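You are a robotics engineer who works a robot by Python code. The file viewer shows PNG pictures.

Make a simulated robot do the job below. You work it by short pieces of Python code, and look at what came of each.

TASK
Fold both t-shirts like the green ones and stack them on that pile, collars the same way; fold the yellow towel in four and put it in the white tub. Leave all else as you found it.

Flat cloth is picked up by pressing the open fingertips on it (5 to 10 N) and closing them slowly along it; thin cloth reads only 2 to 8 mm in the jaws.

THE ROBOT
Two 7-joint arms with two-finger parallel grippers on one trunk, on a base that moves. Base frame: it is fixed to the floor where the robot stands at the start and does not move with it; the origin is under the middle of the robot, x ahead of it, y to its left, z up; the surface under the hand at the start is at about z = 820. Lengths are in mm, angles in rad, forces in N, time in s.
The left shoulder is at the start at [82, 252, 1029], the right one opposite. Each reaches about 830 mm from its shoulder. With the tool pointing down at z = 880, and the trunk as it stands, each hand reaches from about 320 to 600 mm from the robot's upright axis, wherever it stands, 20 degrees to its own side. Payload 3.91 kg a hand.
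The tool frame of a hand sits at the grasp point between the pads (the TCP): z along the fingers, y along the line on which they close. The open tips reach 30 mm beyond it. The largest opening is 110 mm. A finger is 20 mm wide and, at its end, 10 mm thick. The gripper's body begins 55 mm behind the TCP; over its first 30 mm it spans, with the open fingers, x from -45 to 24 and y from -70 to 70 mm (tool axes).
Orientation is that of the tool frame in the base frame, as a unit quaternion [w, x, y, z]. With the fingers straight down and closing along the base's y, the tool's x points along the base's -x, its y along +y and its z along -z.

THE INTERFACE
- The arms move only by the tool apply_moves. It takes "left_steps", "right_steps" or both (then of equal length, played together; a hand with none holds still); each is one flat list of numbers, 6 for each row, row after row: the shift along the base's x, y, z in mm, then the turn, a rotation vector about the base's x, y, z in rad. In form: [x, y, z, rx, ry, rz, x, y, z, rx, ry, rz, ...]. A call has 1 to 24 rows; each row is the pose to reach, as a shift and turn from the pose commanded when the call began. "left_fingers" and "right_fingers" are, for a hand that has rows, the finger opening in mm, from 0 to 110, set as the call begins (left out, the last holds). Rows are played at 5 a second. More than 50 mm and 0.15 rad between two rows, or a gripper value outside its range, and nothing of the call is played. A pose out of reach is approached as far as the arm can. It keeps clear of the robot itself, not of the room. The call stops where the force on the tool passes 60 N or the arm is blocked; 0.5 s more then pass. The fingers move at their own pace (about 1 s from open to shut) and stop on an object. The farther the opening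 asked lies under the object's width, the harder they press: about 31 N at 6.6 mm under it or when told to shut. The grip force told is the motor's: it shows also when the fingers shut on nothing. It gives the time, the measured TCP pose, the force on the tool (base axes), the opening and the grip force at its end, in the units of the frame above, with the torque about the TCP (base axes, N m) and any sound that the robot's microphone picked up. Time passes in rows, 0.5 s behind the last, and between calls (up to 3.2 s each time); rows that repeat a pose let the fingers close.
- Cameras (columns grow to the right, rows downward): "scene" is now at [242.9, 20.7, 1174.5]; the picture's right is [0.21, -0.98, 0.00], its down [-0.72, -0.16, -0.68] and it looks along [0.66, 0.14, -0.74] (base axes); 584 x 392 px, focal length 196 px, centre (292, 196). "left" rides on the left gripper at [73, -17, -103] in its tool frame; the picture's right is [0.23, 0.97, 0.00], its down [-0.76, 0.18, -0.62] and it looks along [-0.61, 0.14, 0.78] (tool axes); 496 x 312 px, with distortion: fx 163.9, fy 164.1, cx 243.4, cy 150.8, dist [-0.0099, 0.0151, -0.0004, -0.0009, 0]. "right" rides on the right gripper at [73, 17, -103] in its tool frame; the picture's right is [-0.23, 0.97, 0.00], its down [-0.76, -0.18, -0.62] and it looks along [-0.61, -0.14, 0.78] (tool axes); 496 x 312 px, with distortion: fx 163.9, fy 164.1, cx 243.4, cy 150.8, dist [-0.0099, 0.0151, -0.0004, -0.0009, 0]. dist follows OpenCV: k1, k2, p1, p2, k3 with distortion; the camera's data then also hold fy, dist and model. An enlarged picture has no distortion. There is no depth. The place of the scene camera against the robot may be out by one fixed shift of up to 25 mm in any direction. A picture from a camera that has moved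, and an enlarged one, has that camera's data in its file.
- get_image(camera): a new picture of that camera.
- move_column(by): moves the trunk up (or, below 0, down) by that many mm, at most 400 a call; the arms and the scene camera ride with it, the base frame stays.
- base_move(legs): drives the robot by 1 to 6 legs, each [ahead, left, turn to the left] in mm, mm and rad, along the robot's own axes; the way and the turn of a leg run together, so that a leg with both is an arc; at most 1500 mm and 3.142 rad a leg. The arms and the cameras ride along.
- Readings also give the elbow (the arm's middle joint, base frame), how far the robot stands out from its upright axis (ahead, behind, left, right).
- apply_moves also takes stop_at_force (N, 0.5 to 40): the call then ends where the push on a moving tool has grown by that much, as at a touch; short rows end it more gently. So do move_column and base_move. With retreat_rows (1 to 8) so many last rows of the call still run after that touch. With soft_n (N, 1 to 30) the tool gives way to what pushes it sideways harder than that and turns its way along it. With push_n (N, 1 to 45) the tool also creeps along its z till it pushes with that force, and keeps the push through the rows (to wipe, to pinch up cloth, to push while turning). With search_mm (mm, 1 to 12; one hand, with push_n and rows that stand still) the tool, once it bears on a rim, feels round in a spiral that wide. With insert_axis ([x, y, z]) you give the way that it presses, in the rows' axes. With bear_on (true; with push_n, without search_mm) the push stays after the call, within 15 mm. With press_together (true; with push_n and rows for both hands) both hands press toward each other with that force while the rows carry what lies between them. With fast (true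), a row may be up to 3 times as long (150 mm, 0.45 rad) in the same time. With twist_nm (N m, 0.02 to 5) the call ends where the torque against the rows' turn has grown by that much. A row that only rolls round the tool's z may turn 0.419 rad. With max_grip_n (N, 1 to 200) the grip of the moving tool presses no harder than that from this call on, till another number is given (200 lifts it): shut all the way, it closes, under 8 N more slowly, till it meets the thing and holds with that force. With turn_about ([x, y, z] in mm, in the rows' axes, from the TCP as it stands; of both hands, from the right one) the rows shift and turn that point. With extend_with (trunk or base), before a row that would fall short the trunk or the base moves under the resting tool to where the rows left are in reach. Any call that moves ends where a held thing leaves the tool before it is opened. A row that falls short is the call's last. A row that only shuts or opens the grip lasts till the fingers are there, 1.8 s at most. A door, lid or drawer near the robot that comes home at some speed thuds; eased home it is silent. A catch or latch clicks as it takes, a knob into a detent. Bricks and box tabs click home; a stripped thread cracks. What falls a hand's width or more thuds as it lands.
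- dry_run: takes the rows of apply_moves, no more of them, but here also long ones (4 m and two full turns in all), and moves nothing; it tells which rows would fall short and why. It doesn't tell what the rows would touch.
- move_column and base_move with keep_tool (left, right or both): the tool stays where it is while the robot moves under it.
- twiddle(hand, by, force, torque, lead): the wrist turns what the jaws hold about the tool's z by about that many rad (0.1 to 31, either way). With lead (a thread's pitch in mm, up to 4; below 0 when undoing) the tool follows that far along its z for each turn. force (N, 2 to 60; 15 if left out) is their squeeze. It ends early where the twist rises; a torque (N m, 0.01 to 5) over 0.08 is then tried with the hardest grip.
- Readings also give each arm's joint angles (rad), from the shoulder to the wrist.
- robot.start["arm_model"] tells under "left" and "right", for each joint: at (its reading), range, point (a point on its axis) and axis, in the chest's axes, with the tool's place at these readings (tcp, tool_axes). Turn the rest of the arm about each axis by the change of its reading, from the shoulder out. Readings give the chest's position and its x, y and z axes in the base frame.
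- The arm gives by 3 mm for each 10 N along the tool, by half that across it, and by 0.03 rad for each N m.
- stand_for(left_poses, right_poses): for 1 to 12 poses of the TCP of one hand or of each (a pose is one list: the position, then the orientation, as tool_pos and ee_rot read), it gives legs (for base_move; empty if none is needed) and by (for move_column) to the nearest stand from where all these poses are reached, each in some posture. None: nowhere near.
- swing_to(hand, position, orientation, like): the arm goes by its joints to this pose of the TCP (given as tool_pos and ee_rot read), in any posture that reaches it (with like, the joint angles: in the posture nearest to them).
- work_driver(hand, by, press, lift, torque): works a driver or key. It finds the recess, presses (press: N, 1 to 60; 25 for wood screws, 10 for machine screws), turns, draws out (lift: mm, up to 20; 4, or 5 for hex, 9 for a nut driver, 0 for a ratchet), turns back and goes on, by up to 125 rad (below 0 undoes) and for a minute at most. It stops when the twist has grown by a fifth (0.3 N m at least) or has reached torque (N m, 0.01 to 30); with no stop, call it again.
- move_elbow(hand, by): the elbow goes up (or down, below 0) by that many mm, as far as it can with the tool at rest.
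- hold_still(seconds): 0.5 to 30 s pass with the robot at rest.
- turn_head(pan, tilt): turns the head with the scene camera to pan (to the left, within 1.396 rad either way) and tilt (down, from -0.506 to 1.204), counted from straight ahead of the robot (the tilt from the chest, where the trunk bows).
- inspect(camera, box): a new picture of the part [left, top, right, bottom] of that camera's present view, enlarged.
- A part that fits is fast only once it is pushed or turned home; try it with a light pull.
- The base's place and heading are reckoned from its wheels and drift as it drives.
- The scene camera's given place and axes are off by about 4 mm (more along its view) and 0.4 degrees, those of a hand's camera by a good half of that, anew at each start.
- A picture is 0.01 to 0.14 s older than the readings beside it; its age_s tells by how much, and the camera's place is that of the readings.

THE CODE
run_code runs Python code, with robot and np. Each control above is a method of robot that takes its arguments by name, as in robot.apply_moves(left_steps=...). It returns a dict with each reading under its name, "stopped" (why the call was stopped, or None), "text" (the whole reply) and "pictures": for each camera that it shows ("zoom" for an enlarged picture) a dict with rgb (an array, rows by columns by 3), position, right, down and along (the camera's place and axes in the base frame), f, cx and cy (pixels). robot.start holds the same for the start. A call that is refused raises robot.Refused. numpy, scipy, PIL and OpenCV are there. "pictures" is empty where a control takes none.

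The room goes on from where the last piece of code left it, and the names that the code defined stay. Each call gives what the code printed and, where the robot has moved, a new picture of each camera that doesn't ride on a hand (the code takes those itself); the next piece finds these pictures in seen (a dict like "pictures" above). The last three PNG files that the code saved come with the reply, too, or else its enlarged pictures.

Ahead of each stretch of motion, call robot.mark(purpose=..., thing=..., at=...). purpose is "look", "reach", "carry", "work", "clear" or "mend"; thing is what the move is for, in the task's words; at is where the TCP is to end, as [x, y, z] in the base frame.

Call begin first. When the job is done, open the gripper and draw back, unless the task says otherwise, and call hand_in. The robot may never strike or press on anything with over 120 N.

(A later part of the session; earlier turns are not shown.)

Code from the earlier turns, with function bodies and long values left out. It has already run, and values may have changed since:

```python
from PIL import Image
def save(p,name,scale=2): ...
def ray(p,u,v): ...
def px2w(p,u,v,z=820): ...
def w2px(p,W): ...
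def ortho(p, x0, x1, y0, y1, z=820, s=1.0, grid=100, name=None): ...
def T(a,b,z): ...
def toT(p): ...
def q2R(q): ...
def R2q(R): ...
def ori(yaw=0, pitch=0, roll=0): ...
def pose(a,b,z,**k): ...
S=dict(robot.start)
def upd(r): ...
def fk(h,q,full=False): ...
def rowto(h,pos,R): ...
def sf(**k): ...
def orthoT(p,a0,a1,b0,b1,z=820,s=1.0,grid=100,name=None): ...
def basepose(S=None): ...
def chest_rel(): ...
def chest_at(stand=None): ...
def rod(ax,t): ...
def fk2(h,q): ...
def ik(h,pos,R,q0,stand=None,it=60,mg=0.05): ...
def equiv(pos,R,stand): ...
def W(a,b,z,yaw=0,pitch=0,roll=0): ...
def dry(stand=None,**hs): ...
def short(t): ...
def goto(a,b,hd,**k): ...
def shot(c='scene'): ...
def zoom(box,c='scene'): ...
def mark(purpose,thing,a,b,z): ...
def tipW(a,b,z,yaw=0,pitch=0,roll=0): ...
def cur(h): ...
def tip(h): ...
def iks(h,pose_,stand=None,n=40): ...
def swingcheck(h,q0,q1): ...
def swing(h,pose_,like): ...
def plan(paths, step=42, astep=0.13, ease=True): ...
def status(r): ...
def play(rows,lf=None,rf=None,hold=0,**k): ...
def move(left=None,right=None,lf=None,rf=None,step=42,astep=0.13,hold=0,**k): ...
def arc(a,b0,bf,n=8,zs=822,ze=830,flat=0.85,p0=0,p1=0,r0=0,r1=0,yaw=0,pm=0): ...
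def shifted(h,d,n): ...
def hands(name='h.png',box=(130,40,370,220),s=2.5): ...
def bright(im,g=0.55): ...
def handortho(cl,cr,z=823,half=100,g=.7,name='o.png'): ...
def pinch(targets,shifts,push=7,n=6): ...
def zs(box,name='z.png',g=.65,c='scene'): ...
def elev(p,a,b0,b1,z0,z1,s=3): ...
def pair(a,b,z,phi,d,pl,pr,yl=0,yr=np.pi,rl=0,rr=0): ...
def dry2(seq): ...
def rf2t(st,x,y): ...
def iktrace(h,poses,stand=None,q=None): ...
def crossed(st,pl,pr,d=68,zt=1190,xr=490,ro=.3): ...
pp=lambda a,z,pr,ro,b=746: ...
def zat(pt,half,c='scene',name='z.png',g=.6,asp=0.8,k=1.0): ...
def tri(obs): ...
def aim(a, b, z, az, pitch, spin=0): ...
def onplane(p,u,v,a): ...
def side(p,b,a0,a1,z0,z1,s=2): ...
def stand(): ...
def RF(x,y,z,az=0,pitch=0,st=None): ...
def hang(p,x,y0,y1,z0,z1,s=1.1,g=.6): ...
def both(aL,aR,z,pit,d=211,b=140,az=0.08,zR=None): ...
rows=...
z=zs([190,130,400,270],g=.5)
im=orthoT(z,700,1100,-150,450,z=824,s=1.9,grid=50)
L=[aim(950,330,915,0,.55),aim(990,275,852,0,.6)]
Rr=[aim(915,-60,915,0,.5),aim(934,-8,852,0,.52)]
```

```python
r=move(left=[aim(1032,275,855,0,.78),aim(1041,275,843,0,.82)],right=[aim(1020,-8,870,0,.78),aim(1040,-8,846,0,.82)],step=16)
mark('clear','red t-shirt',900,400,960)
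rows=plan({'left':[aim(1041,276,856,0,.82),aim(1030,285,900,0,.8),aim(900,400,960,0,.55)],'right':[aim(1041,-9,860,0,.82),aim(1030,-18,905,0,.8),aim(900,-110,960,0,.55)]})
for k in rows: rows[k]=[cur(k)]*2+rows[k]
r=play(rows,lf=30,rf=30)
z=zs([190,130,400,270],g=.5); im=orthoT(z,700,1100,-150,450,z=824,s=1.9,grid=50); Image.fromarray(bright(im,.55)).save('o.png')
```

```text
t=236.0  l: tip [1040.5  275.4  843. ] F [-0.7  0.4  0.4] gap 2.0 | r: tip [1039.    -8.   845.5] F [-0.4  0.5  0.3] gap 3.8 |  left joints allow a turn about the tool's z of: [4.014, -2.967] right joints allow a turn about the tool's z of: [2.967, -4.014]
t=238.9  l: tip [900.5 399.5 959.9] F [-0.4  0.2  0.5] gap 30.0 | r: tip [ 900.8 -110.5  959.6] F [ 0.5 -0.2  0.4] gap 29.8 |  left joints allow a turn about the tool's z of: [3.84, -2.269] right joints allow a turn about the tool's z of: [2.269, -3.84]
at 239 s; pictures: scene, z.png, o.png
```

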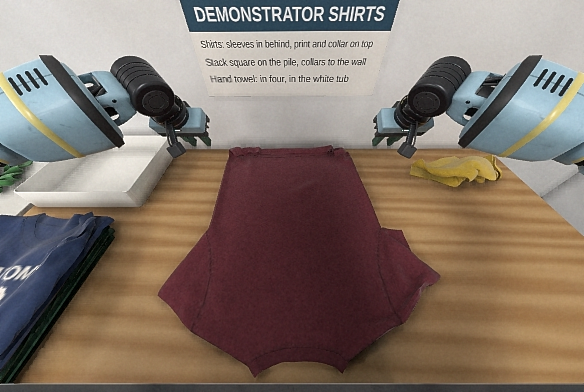

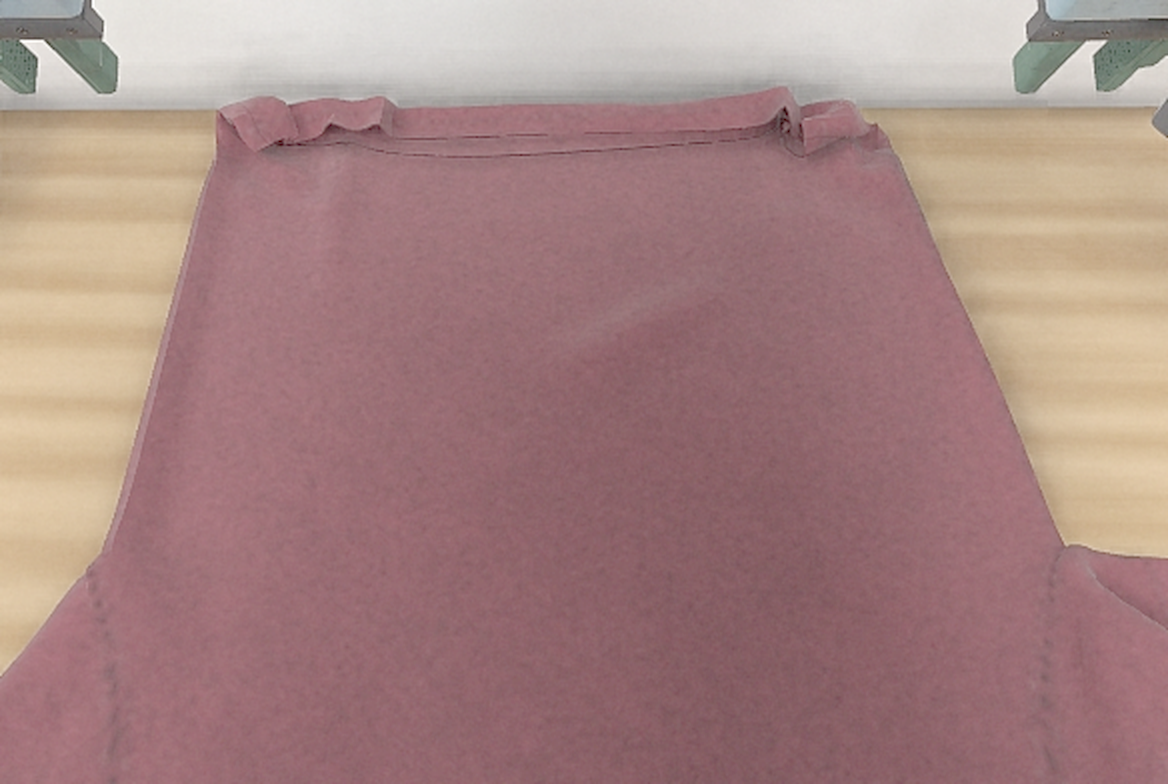

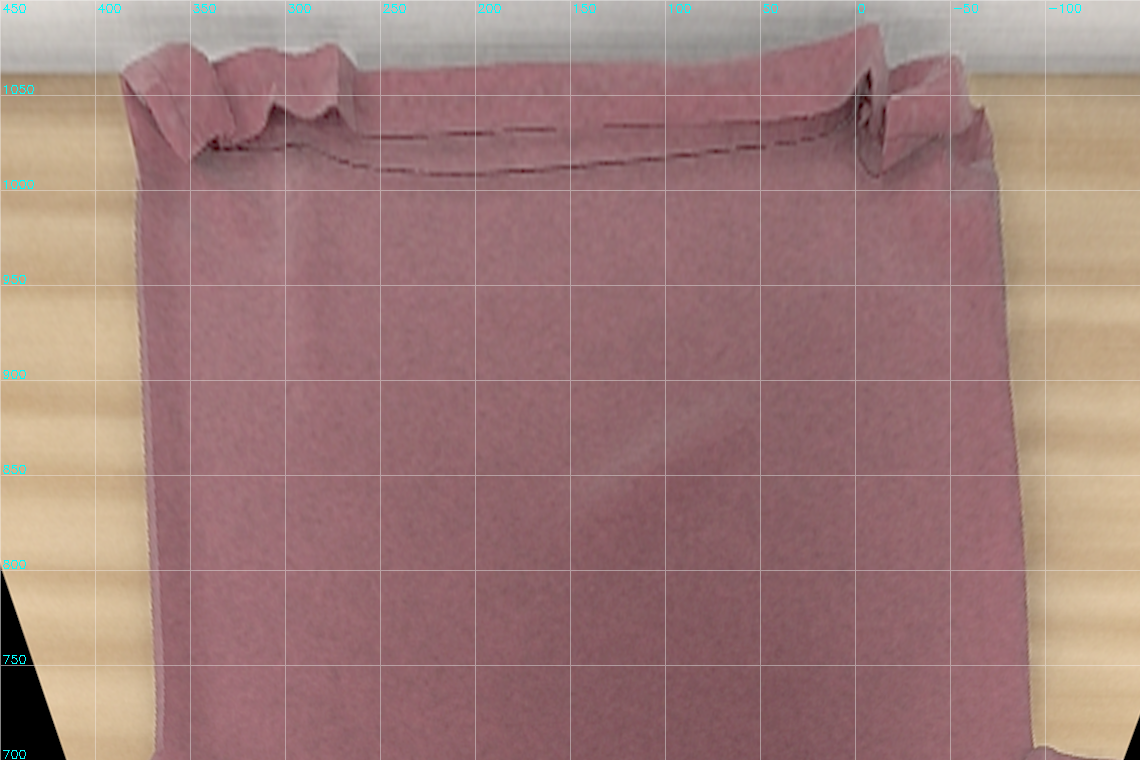

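```python
p=shot(); im=orthoT(p,380,1100,-250,550,z=824,s=1.35,grid=50); Image.fromarray(bright(im,.55)).save('o.png')
z=zs([350,215,460,350],name='z1.png',g=.5); z=zs([140,215,250,350],name='z2.png',g=.5)
```

```text
at 239 s; pictures: o.png, z1.png, z2.png
```

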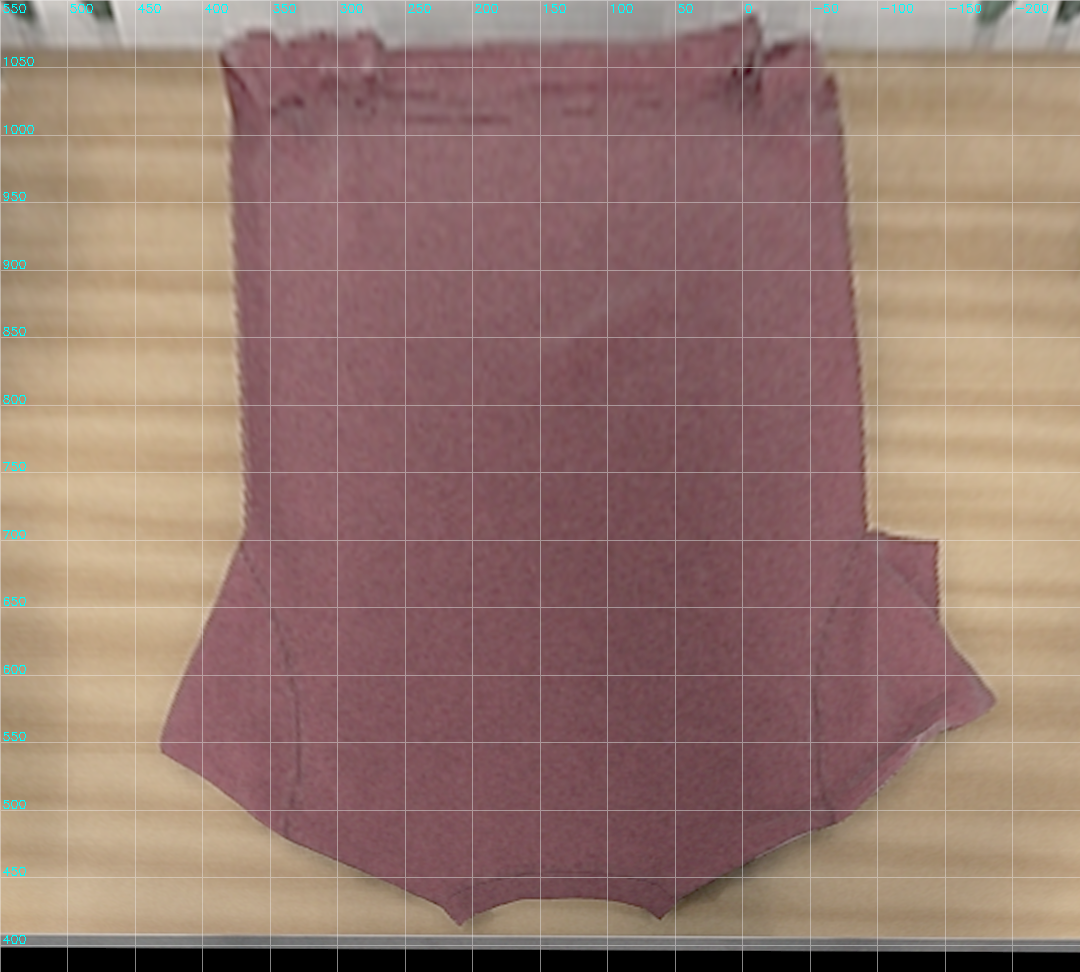

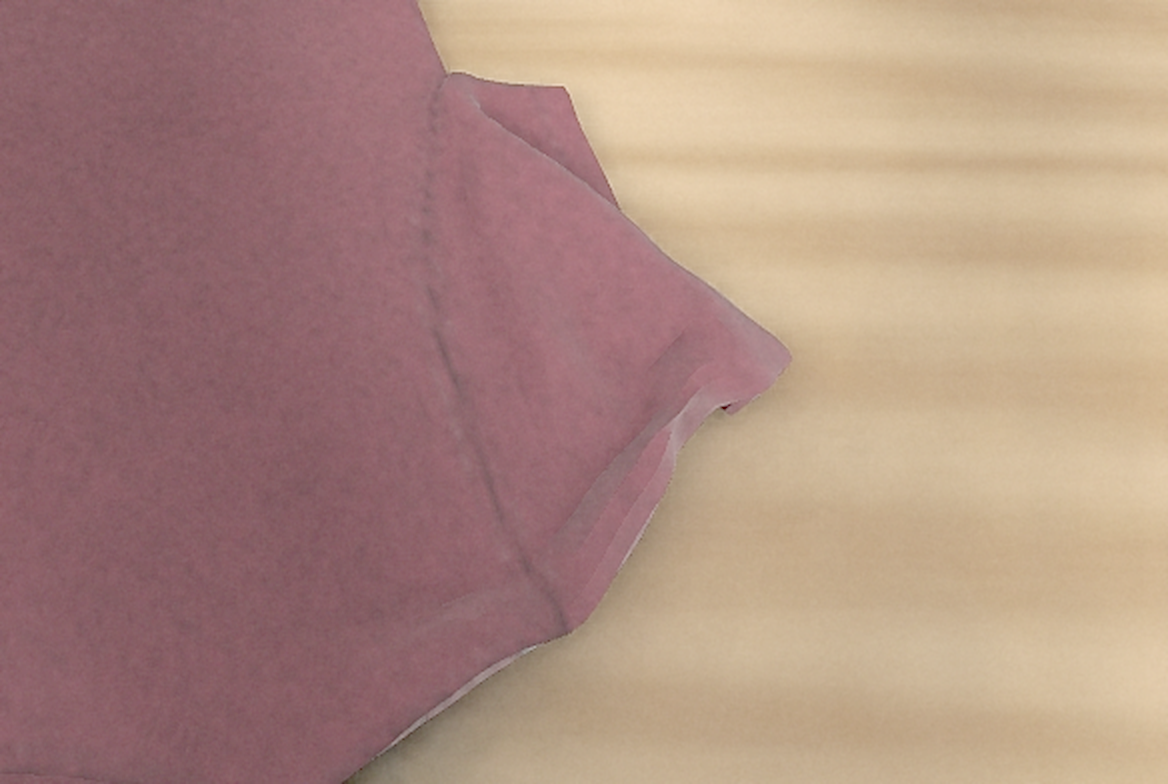

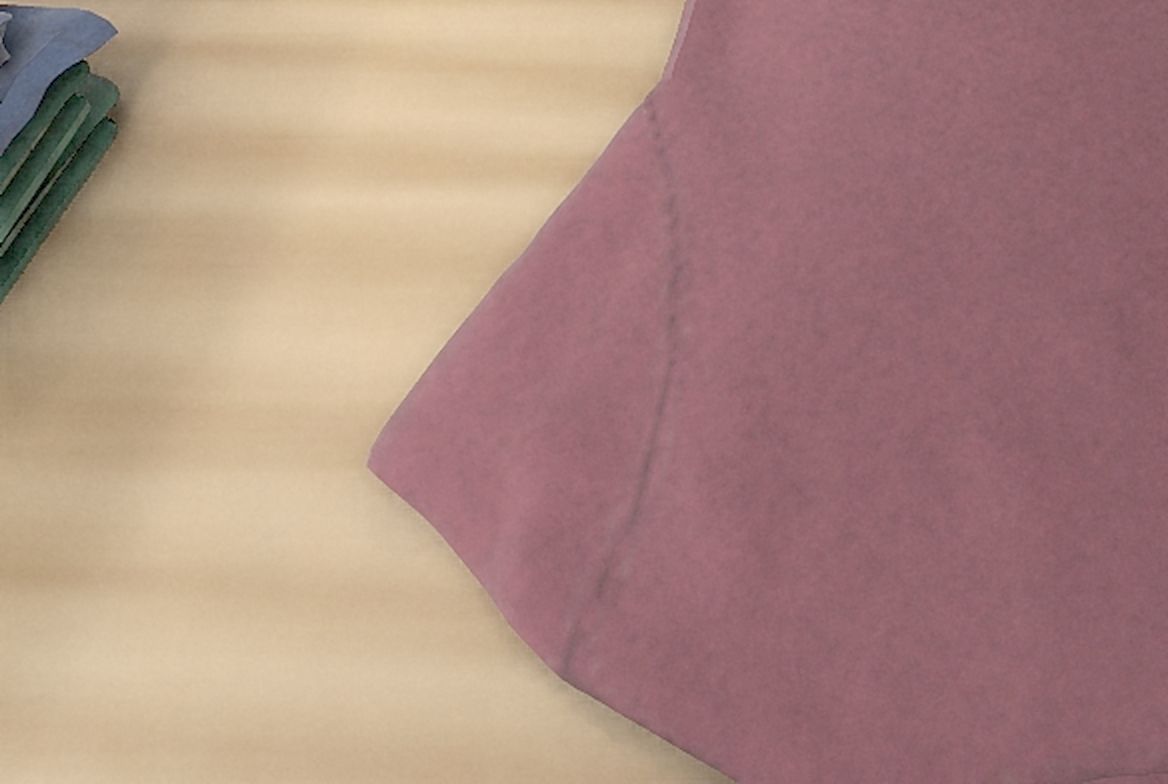

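```python
def leftfold(p0=.55,p1=.62,af=990):
    L=[tipW(940,380,900,pitch=p0),tipW(af,364,826,pitch=p0)]+arc(af,349,287,p0=p0,p1=p1,r1=0.15,ze=836)
    Rr=[tipW(600,250,900,pitch=0),tipW(562,412,824,pitch=0)]+arc(562,394,275,p0=0,p1=0,r1=0.45,ze=838)
    return L,Rr
def rightfold(p0=.55,p1=.62,af=990):
    Rr=[tipW(940,-70,900,pitch=p0),tipW(af,-60,826,pitch=p0)]+arc(af,-45,19,p0=p0,p1=p1,r1=-0.15,ze=836)
    L=[tipW(620,0,900,pitch=0),tipW(580,-155,824,pitch=0)]+arc(580,-137,-2,p0=0,p1=0,r1=-0.45,ze=845)
    return L,Rr
for st in [(216,138,0),(216,220,0),(216,260,0),(216,260,-.15),(216,300,-.2)]:
    L,Rr=leftfold(); print(st,short(dry(st,left=L,right=Rr)))
for st in [(216,138,0),(216,60,0),(216,20,0),(216,20,.15),(216,-10,.2)]:
    L,Rr=rightfold(); print(st,short(dry(st,left=L,right=Rr)))
```

```text
(216, 138, 0) right hand row 2, 3, 4 row 2: the arm would meet the robot's body; short by 106.0 mm and 0.0 rad
(216, 220, 0) left hand row 9, 10 row 9: the arm would meet the robot's body; short by 5.0 mm and 0.0 rad | right hand row 2 row 2: the arm would meet the robot's body; short by 12.0 mm and 0.0 rad
(216, 260, 0) left hand row 8, 9, 10 row 8: the arm is stretched; short by 23.0 mm and 0.035 rad
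(216, 260, -0.15) right hand row 2 row 2: the arm would meet the robot's body; short by 27.0 mm and 0.0 rad
(216, 300, -0.2) ok
(216, 138, 0) left hand row 2, 3, 4, 5 row 2: the arm would meet the robot's body; short by 133.0 mm and 0.0 rad
(216, 60, 0) left hand row 2, 3 row 2: the arm would meet the robot's body; short by 42.0 mm and 0.0 rad | right hand row 3, 8, 9, 10 row 3: the arm would meet the other arm; short by 21.0 mm and 0.0 rad
(216, 20, 0) left hand row 2, 3 row 2: the arm would meet the other arm; short by 24.0 mm and 0.0 rad | right hand row 2, 3, 7, 8, 9, 10 row 2: the arm would meet the other arm; short by 11.0 mm and 0.0 rad
(216, 20, 0.15) left hand row 2, 3 row 2: the arm would meet the robot's body; short by 60.0 mm and 0.0 rad
(216, -10, 0.2) left hand row 2, 3 row 2: the arm would meet the robot's body; short by 44.0 mm and 0.0 rad | right hand row 10 row 10: the arm would meet the robot's body; short by 11.0 mm and 0.017 rad
at 239 s; pictures: scene
```

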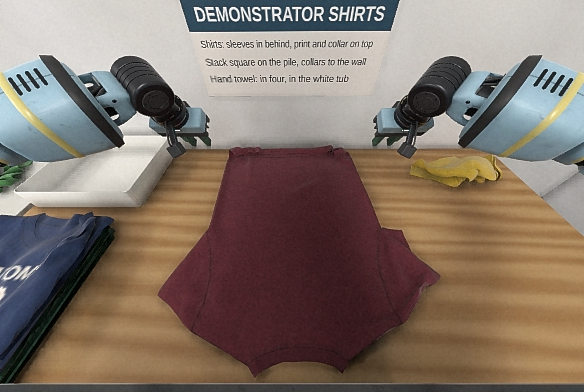

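```python
mark('reach','red t-shirt',975,364,860)
r=goto(216,300,-0.2)
L=[tipW(950,390,910,pitch=.55),tipW(982,364,850,pitch=.55)]; Rr=[tipW(660,200,915,pitch=.2),tipW(562,410,846,pitch=0)]
t_=short(dry(left=L,right=Rr)); print(t_)
if t_=='ok':
    r=move(left=L,right=Rr,lf=38,rf=44)
    handortho((990,360),(570,400),z=824,half=100,g=.55)
```

```text
stand [216.3 303.6] -0.206 None
ok
t=244.3  l: tip [982.  364.7 850. ] F [-0.4  0.7  0.4] gap 38.0 | r: tip [561.1 411.1 846.4] F [ 0.5 -0.2  0.2] gap 43.8 |  left joints allow a turn about the tool's z of: [4.189, -2.094] right joints allow a turn about the tool's z of: [1.396, -1.222]
at 244 s; pictures: scene, o.png
```

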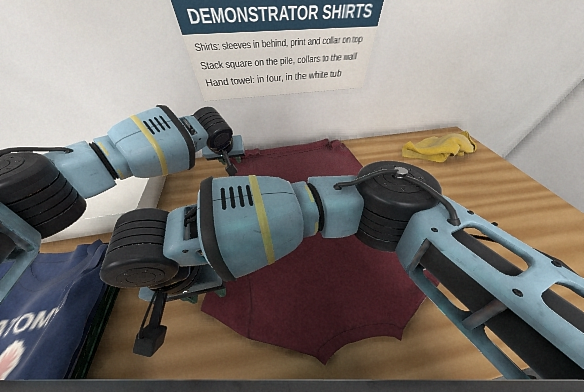

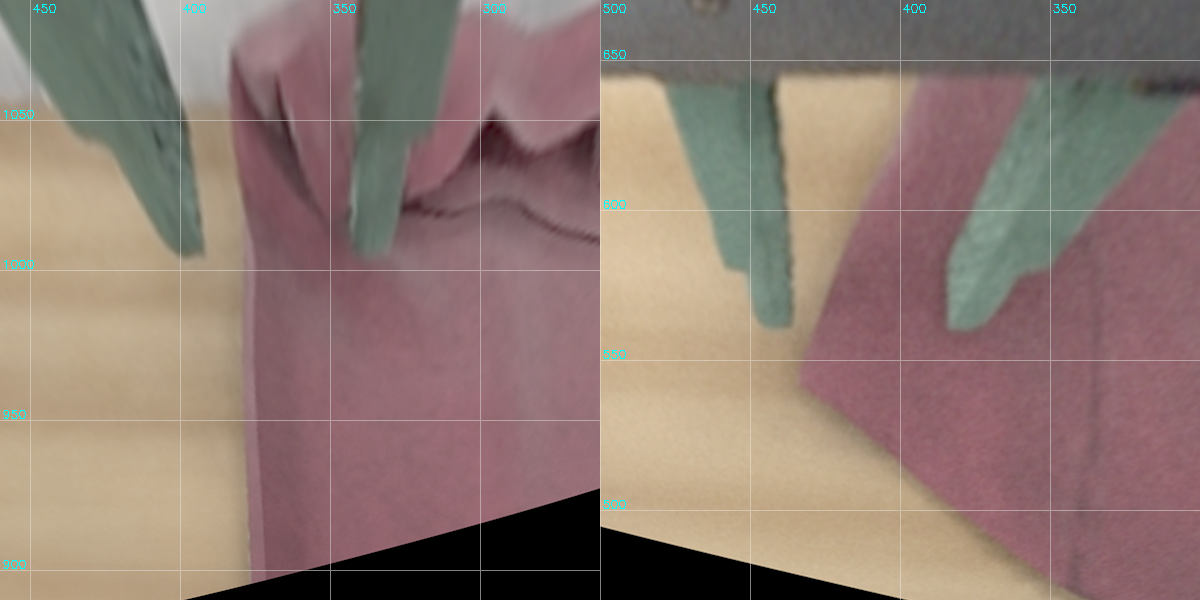

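```python
L=[tipW(998,363,826,pitch=.55)]+arc(998,348,288,n=10,zs=826,p0=.55,p1=.68,r1=0.1,ze=840,flat=.95)
Rr=[tipW(548,413,824,pitch=0)]+arc(548,395,277,n=10,zs=824,p0=0,p1=0,r1=0.5,ze=838)
t_=short(dry(left=L,right=Rr)); print(t_)
if t_=='ok':
    r=pinch({'left':tipW(996,363,829,pitch=.55),'right':tipW(548,413,826)},{'left':(0,-15,0),'right':(0,-18,0)})
    print(S['left_finger_gap'],S['right_finger_gap'])
    if min(S['left_finger_gap'],S['right_finger_gap'])>1.5:
        mark('work','red t-shirt',980,228,865)
        r=move(left=L[1:],right=Rr[1:],step=30)
    p=shot(); im=orthoT(p,380,1100,-250,550,z=824,s=1.2,grid=50); Image.fromarray(bright(im,.55)).save('o.png'); hands(box=(60,0,430,230))
```

```text
ok
t=245.8  l: tip [999.5 362.3 824.9] F [-1.4  1.7  4.5] gap 38.0 | r: tip [548.7 412.9 823.1] F [ 2.4 -0.4  6.5] gap 43.8 |  left joints allow a turn about the tool's z of: [4.014, -2.443] right joints allow a turn about the tool's z of: [1.396, -1.222]
t=247.4  l: tip [1001.6  348.5  824.9] F [-0.6  2.6  7.1] gap 3.2 | r: tip [547.7 396.8 823.3] F [1.4 2.1 7.7] gap 4.2 |  left joints allow a turn about the tool's z of: [4.014, -2.094] right joints allow a turn about the tool's z of: [1.571, -4.712]
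3.2 4.2
t=250.3  l: tip [997.3 227.3 835.8] F [-0.   0.7  1.2] gap 3.2 | r: tip [548.9 157.  836.2] F [0.8 0.2 0.9] gap 4.0 |  left joints allow a turn about the tool's z of: [4.014, -2.094] right joints allow a turn about the tool's z of: [1.92, -4.014]
at 251 s; pictures: scene, o.png, h.png
```

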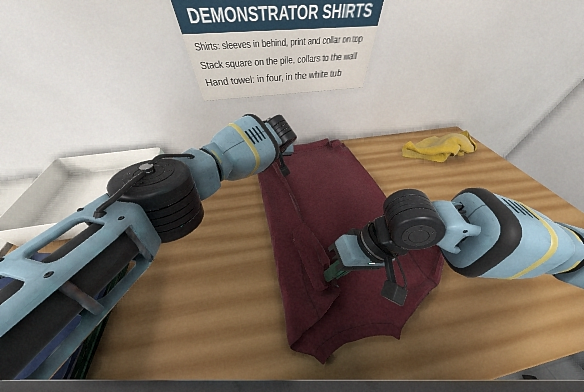

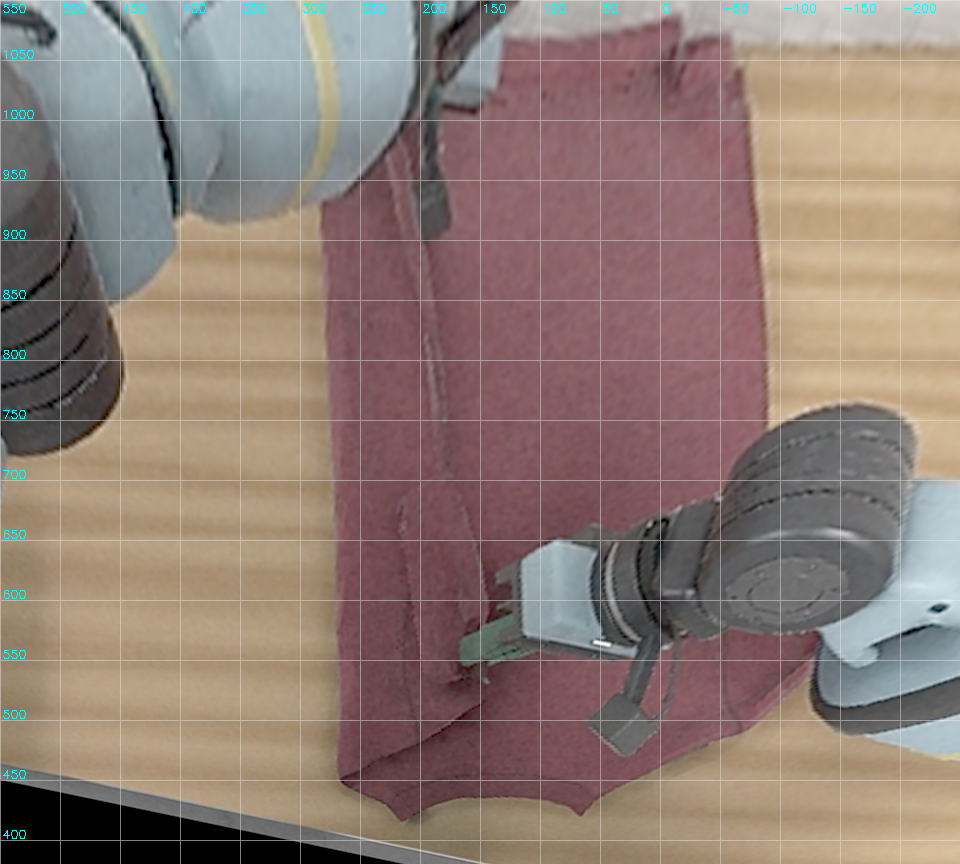

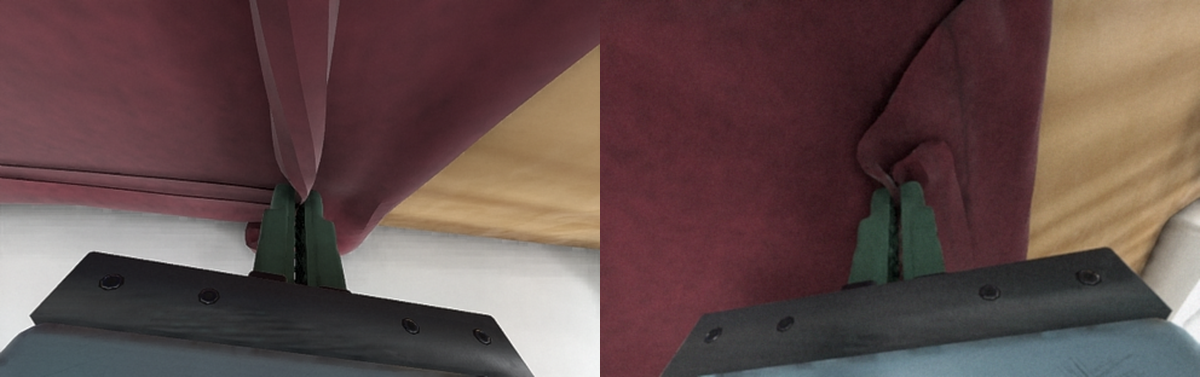

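```python
mark('clear','red t-shirt',780,330,1000)
rows=plan({'left':[tipW(996,226,846,pitch=.68,roll=.1),tipW(975,228,895,pitch=.66,roll=.1),tipW(780,330,985,pitch=.35)],'right':[tipW(548,152,844,roll=.5),tipW(552,120,895,roll=.45),tipW(680,-60,985,pitch=.3,roll=0)]})
for k in rows: rows[k]=[cur(k)]+rows[k]
r=play(rows,lf=24,rf=26)
p=shot(); im=orthoT(p,380,1100,-250,550,z=824,s=1.2,grid=50); Image.fromarray(bright(im,.55)).save('o.png')
def rightfold(p0=.55,p1=.68,af=995):
    Rr=[tipW(940,-70,900,pitch=p0),tipW(af,-60,826,pitch=p0)]+arc(af,-45,18,p0=p0,p1=p1,r1=-0.1,ze=836)
    L=[tipW(620,0,900,pitch=0),tipW(575,-150,824,pitch=0)]+arc(575,-132,-4,p0=0,p1=0,r1=-0.45,ze=845)
    return L,Rr
for st in [(216,-30,0.2),(216,-40,0.15),(216,-20,0.1),(216,-50,0.25)]:
    L,Rr=rightfold(); print(st,short(dry(st,left=L,right=Rr)))
```

```text
t=254.0  l: tip [780.6 329.4 985.4] F [-0.1  0.5  0.3] gap 24.0 | r: tip [679.9 -59.8 984.6] F [ 0.4 -0.1  0.3] gap 26.0 |  left joints allow a turn about the tool's z of: [4.363, -1.571] right joints allow a turn about the tool's z of: [2.269, -3.665]
(216, -30, 0.2) left hand row 2 row 2: the arm would meet the robot's body; short by 14.0 mm and 0.0 rad | right hand row 10 row 10: the arm is stretched; short by 16.0 mm and 0.017 rad
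(216, -40, 0.15) right hand row 8, 9, 10 row 8: the arm is stretched; short by 16.0 mm and 0.017 rad
(216, -20, 0.1) right hand row 8, 9, 10 row 8: the arm is stretched; short by 23.0 mm and 0.017 rad
(216, -50, 0.25) left hand row 2 row 2: the arm would meet the robot's body; short by 11.0 mm and 0.0 rad | right hand row 10 row 10: the arm is stretched; short by 10.0 mm and 0.017 rad
at 254 s; pictures: scene, o.png
```

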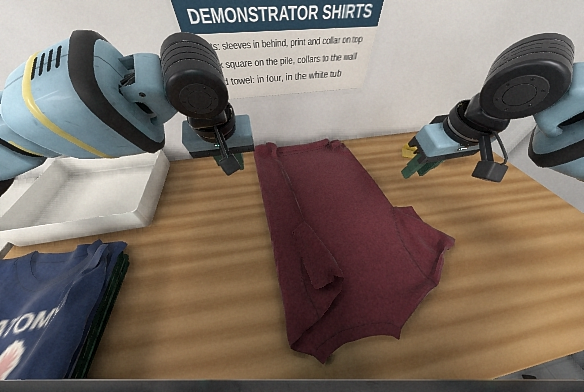

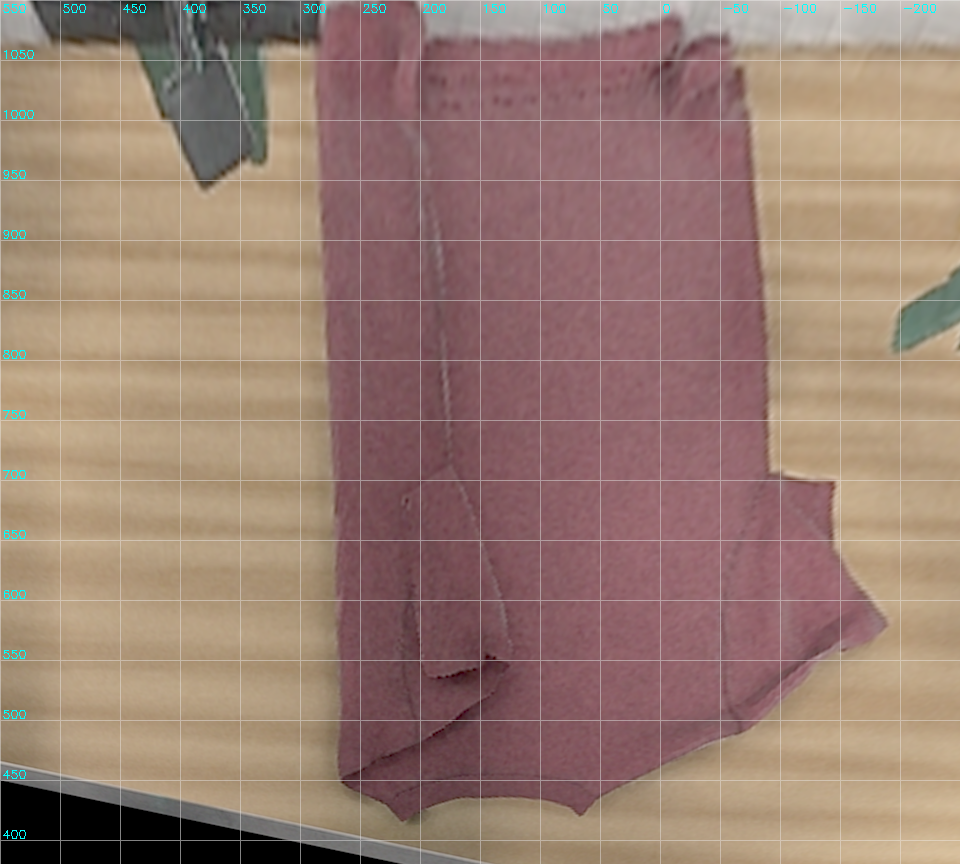

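```python
def rightfold(p0=.55,p1=.74,af=992,rl=0):
    Rr=[tipW(940,-70,900,pitch=p0),tipW(af,-60,826,pitch=p0)]+arc(af,-45,16,p0=p0,p1=p1,r1=0.05,ze=836)
    L=[tipW(620,0,900,pitch=0),tipW(580,-160,824,pitch=rl)]+arc(580,-142,-6,p0=rl,p1=0,r1=-0.45,ze=845)
    return L,Rr
for st in [(216,-30,0.15),(216,-45,0.15),(216,-45,0.2),(225,-40,0.15),(216,-25,0.08)]:
  for rl in [0,-0.15]:
    L,Rr=rightfold(rl=rl); print(st,rl,short(dry(st,left=L,right=Rr)))
```

```text
(216, -30, 0.15) 0 ok
(216, -30, 0.15) -0.15 left hand row 2 row 2: the arm would meet the robot's body; short by 8.0 mm and 0.0 rad
(216, -45, 0.15) 0 right hand row 10 row 10: the arm would meet the robot's body; short by 10.0 mm and 0.017 rad
(216, -45, 0.15) -0.15 right hand row 10 row 10: the arm would meet the robot's body; short by 10.0 mm and 0.017 rad
(216, -45, 0.2) 0 left hand row 2 row 2: the arm would meet the robot's body; short by 7.0 mm and 0.0 rad
(216, -45, 0.2) -0.15 left hand row 2 row 2: the arm would meet the robot's body; short by 11.0 mm and 0.017 rad
(225, -40, 0.15) 0 ok
(225, -40, 0.15) -0.15 ok
(216, -25, 0.08) 0 left hand row 2 row 2: the arm would meet the other arm; short by 18.0 mm and 0.0 rad | right hand row 8, 9, 10 row 8: the arm would meet the robot's body; short by 4.0 mm and 0.0 rad
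(216, -25, 0.08) -0.15 left hand row 2, 3 row 2: the arm would meet the other arm; short by 8.0 mm and 0.0 rad | right hand row 8, 9, 10 row 8: the arm would meet the robot's body; short by 7.0 mm and 0.0 rad
at 254 s; pictures: scene
```

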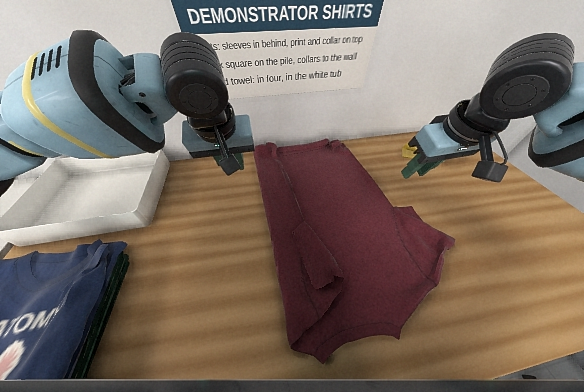

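```python
mark('reach','red t-shirt',975,-60,860)
r=goto(224,-38,0.15)
L=[tipW(640,0,930,pitch=.1),tipW(578,-160,850,pitch=0)]; Rr=[tipW(900,-110,940,pitch=.5),tipW(982,-60,850,pitch=.55)]
t_=short(dry(left=L,right=Rr)); print(t_)
if t_=='ok':
    r=move(left=L,right=Rr,lf=46,rf=38)
    handortho((580,-150),(990,-55),z=824,half=100,g=.55)
```

```text
stand [219.1 -28.2] 0.15 None
ok
t=261.0  l: tip [ 577.7 -158.7  849.6] F [-0.1  0.2  0.4] gap 46.0 | r: tip [981.7 -60.8 850. ] F [0.7 0.1 0.5] gap 38.0 |  left joints allow a turn about the tool's z of: [1.396, -1.396] right joints allow a turn about the tool's z of: [2.094, -4.014]
at 261 s; pictures: scene, o.png
```

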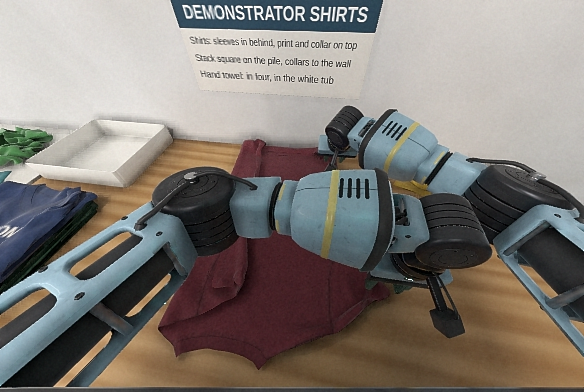

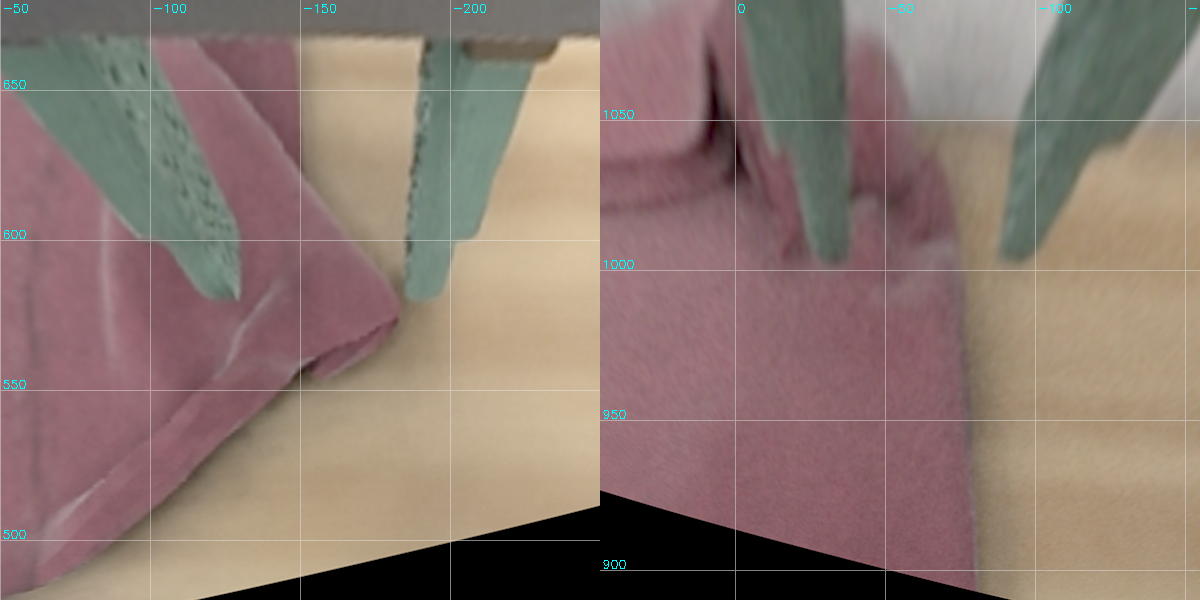

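```python
Rr=[tipW(994,-62,826,pitch=.55)]+arc(994,-47,13,n=10,zs=826,p0=.55,p1=.74,r1=0.05,ze=840,flat=.95)
L=[tipW(572,-156,824,pitch=0)]+arc(572,-138,-10,n=10,zs=824,p0=0,p1=0,r1=-0.5,ze=842)
t_=short(dry(left=L,right=Rr)); print(t_)
if t_=='ok':
    r=pinch({'right':tipW(992,-62,829,pitch=.55),'left':tipW(572,-156,827)},{'right':(0,15,0),'left':(0,18,0)})
    if min(S['left_finger_gap'],S['right_finger_gap'])>1.5:
        mark('work','red t-shirt',974,73,862)
        r=move(left=L[1:],right=Rr[1:],step=30)
    p=shot(); im=orthoT(p,380,1100,-250,550,z=824,s=1.2,grid=50); Image.fromarray(bright(im,.55)).save('o.png'); hands(box=(60,0,430,230))
```

```text
ok
t=262.6  l: tip [ 572.6 -156.2  821.3] F [ 1.2 -0.4  6.4] gap 46.0 | r: tip [997.1 -60.9 824.2] F [-1.8 -0.4  7.7] gap 38.0 |  left joints allow a turn about the tool's z of: [2.793, -1.396] right joints allow a turn about the tool's z of: [2.094, -4.014]
t=264.2  l: tip [ 571.4 -139.9  821.4] F [ 0.2 -1.6  7.3] gap 7.8 | r: tip [997.8 -47.5 823.9] F [-0.7 -1.7  7.7] gap 3.6 |  left joints allow a turn about the tool's z of: [4.538, -1.571] right joints allow a turn about the tool's z of: [2.094, -4.014]
t=267.3  l: tip [572.7 119.3 839.3] F [-0.2 -0.5  0.4] gap 7.2 | r: tip [993.9  74.4 836.5] F [ 0.3 -0.6  1.1] gap 3.6 |  left joints allow a turn about the tool's z of: [4.014, -1.92] right joints allow a turn about the tool's z of: [2.094, -4.189]
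at 268 s; pictures: scene, o.png, h.png
```

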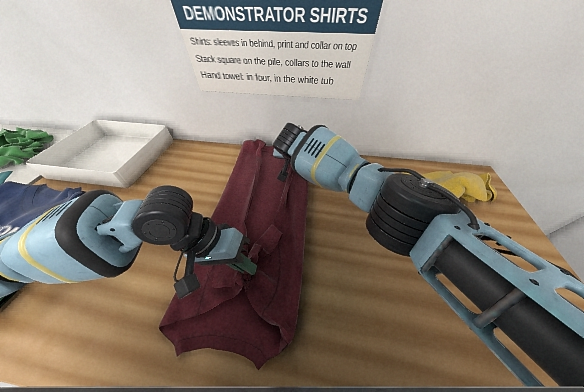

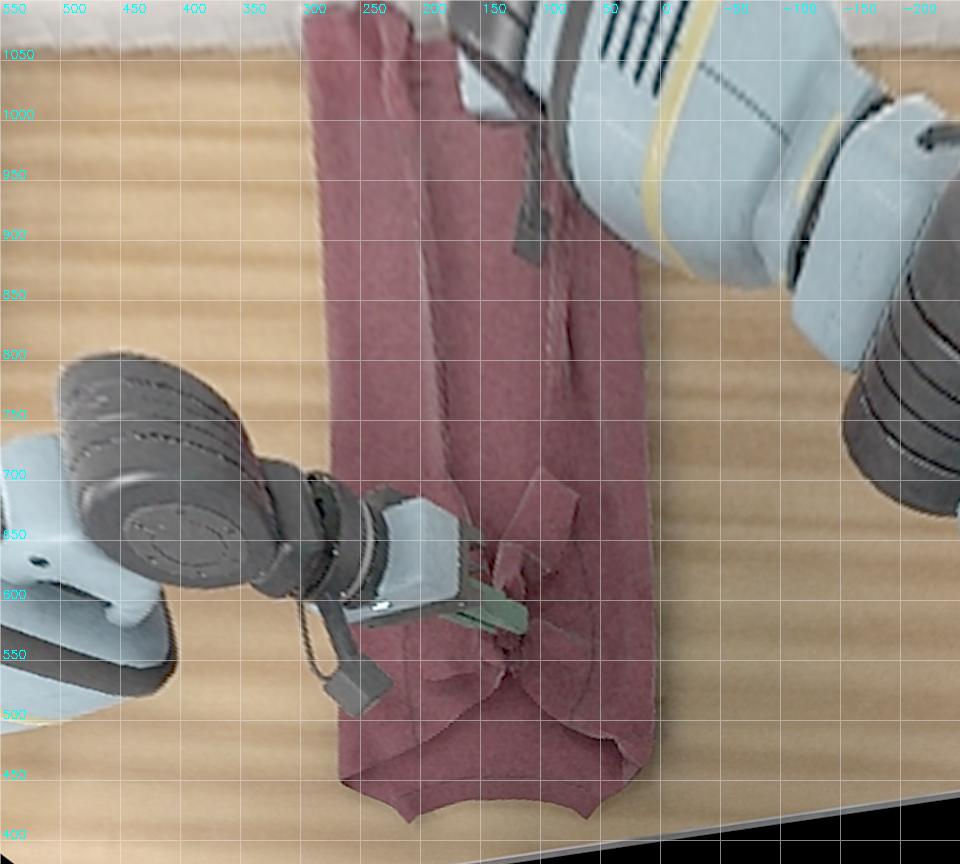

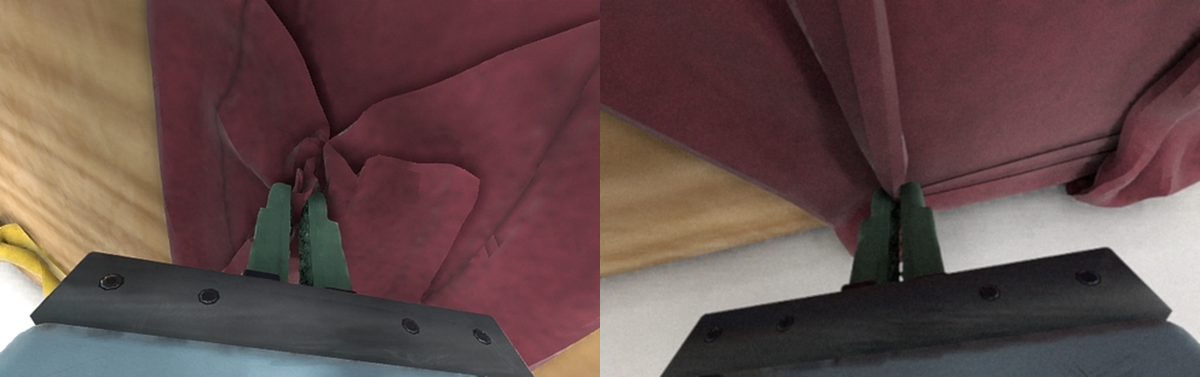

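```python
mark('clear','red t-shirt',850,-100,980)
rows=plan({'right':[tipW(993,76,848,pitch=.74,roll=.05),tipW(972,70,898,pitch=.7,roll=.05),tipW(790,-110,960,pitch=.5)],'left':[tipW(573,124,846,roll=-.5),tipW(580,160,895,roll=-.42),tipW(720,230,960,pitch=.45)]})
for k in rows: rows[k]=[cur(k)]+rows[k]
r=play(rows,lf=32,rf=30)
mark('reach','red t-shirt',450,245,860)
r=goto(0,138,0.0); status(r)
p=shot(); im=orthoT(p,380,1100,-250,550,z=826,s=1.2,grid=50); Image.fromarray(bright(im,.55)).save('o.png'); z=zs([225,115,365,250],g=.5)
```

```text
t=271.5  l: tip [720.7 229.8 960.4] F [-0.3  0.5  0.8] gap 32.2 | r: tip [ 789.5 -110.6  959.5] F [ 0.4 -0.4  0.6] gap 29.6 |  left joints allow a turn about the tool's z of: [4.189, -2.094] right joints allow a turn about the tool's z of: [1.745, -4.538]
stand [ -2.  135.5] 0.0 None
t=273.8  l: tip [531.3 317.2 959.2] F [-0.3  0.7  0.1] gap 32.2 | r: tip [550.2 -30.2 958.8] F [ 0.2 -0.1  0.3] gap 29.6 |
at 274 s; pictures: scene, o.png, z.png
```

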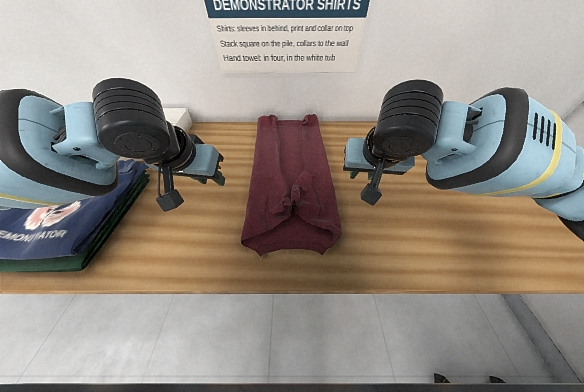

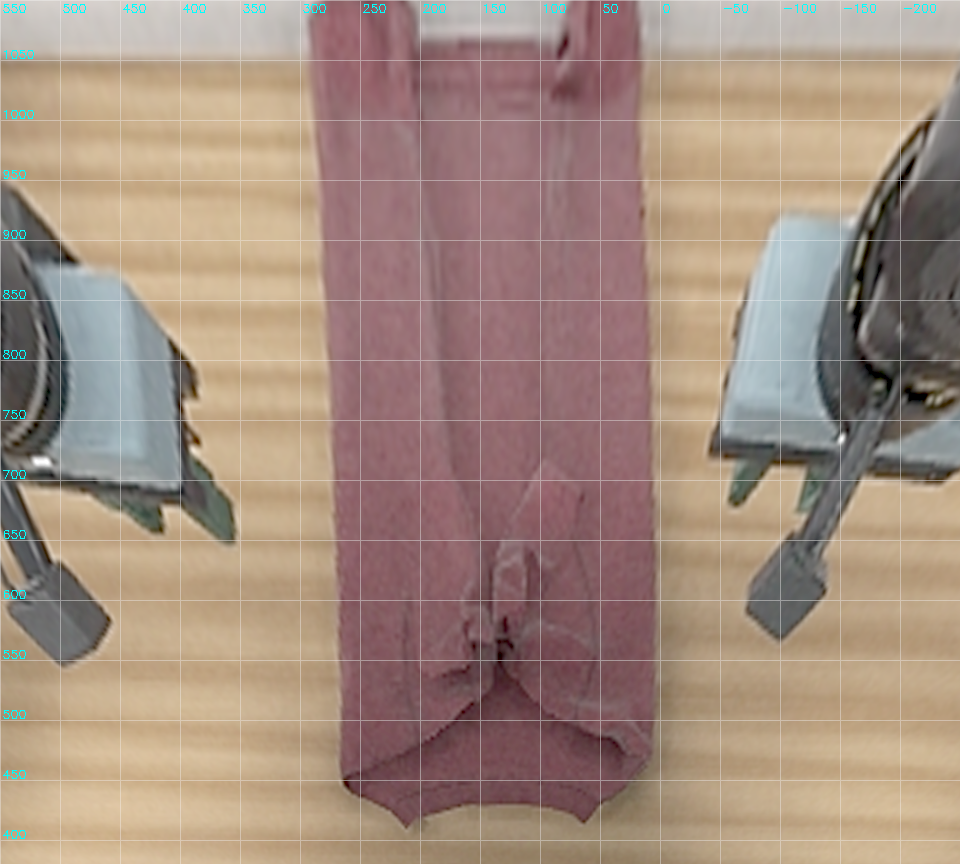

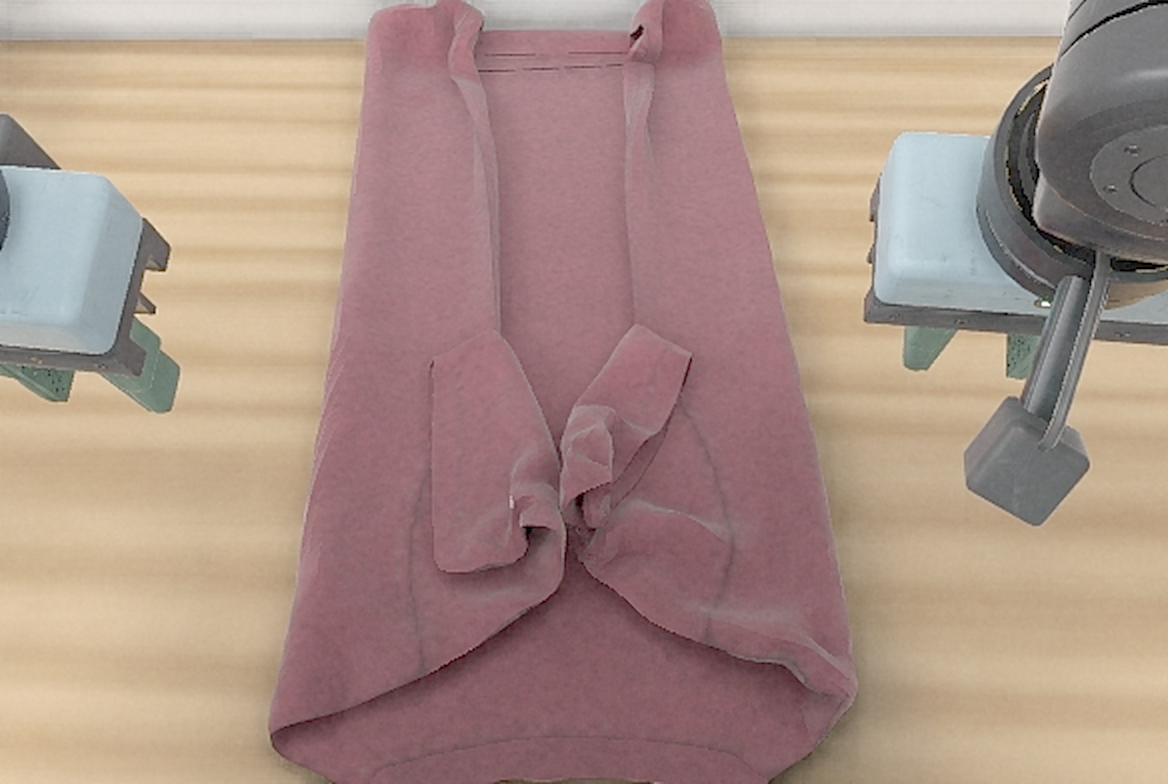

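```python
L=[tipW(500,275,900,pitch=.55),tipW(470,251,852,pitch=.6)]; Rr=[tipW(512,0,900,pitch=.55),tipW(482,21,852,pitch=.6)]
t_=short(dry(left=L+[tipW(474,236,826,pitch=.6),tipW(450,236,950,pitch=.3),tipW(445,236,1095,pitch=0.05)],right=Rr+[tipW(486,36,826,pitch=.6),tipW(458,36,950,pitch=.3),tipW(448,36,1085,pitch=0.05)])); print(t_)
r=move(left=L,right=Rr,lf=38,rf=38)
handortho((480,240),(480,35),z=828,half=80,g=.55)
```

```text
ok
t=275.9  l: tip [469.3 251.3 852.9] F [-0.2  0.5  0.3] gap 38.2 | r: tip [481.6  21.1 852.6] F [ 0.7 -0.1  0.5] gap 37.6 |  left joints allow a turn about the tool's z of: [5.411, -2.793] right joints allow a turn about the tool's z of: [2.793, -5.411]
at 276 s; pictures: scene, o.png
```

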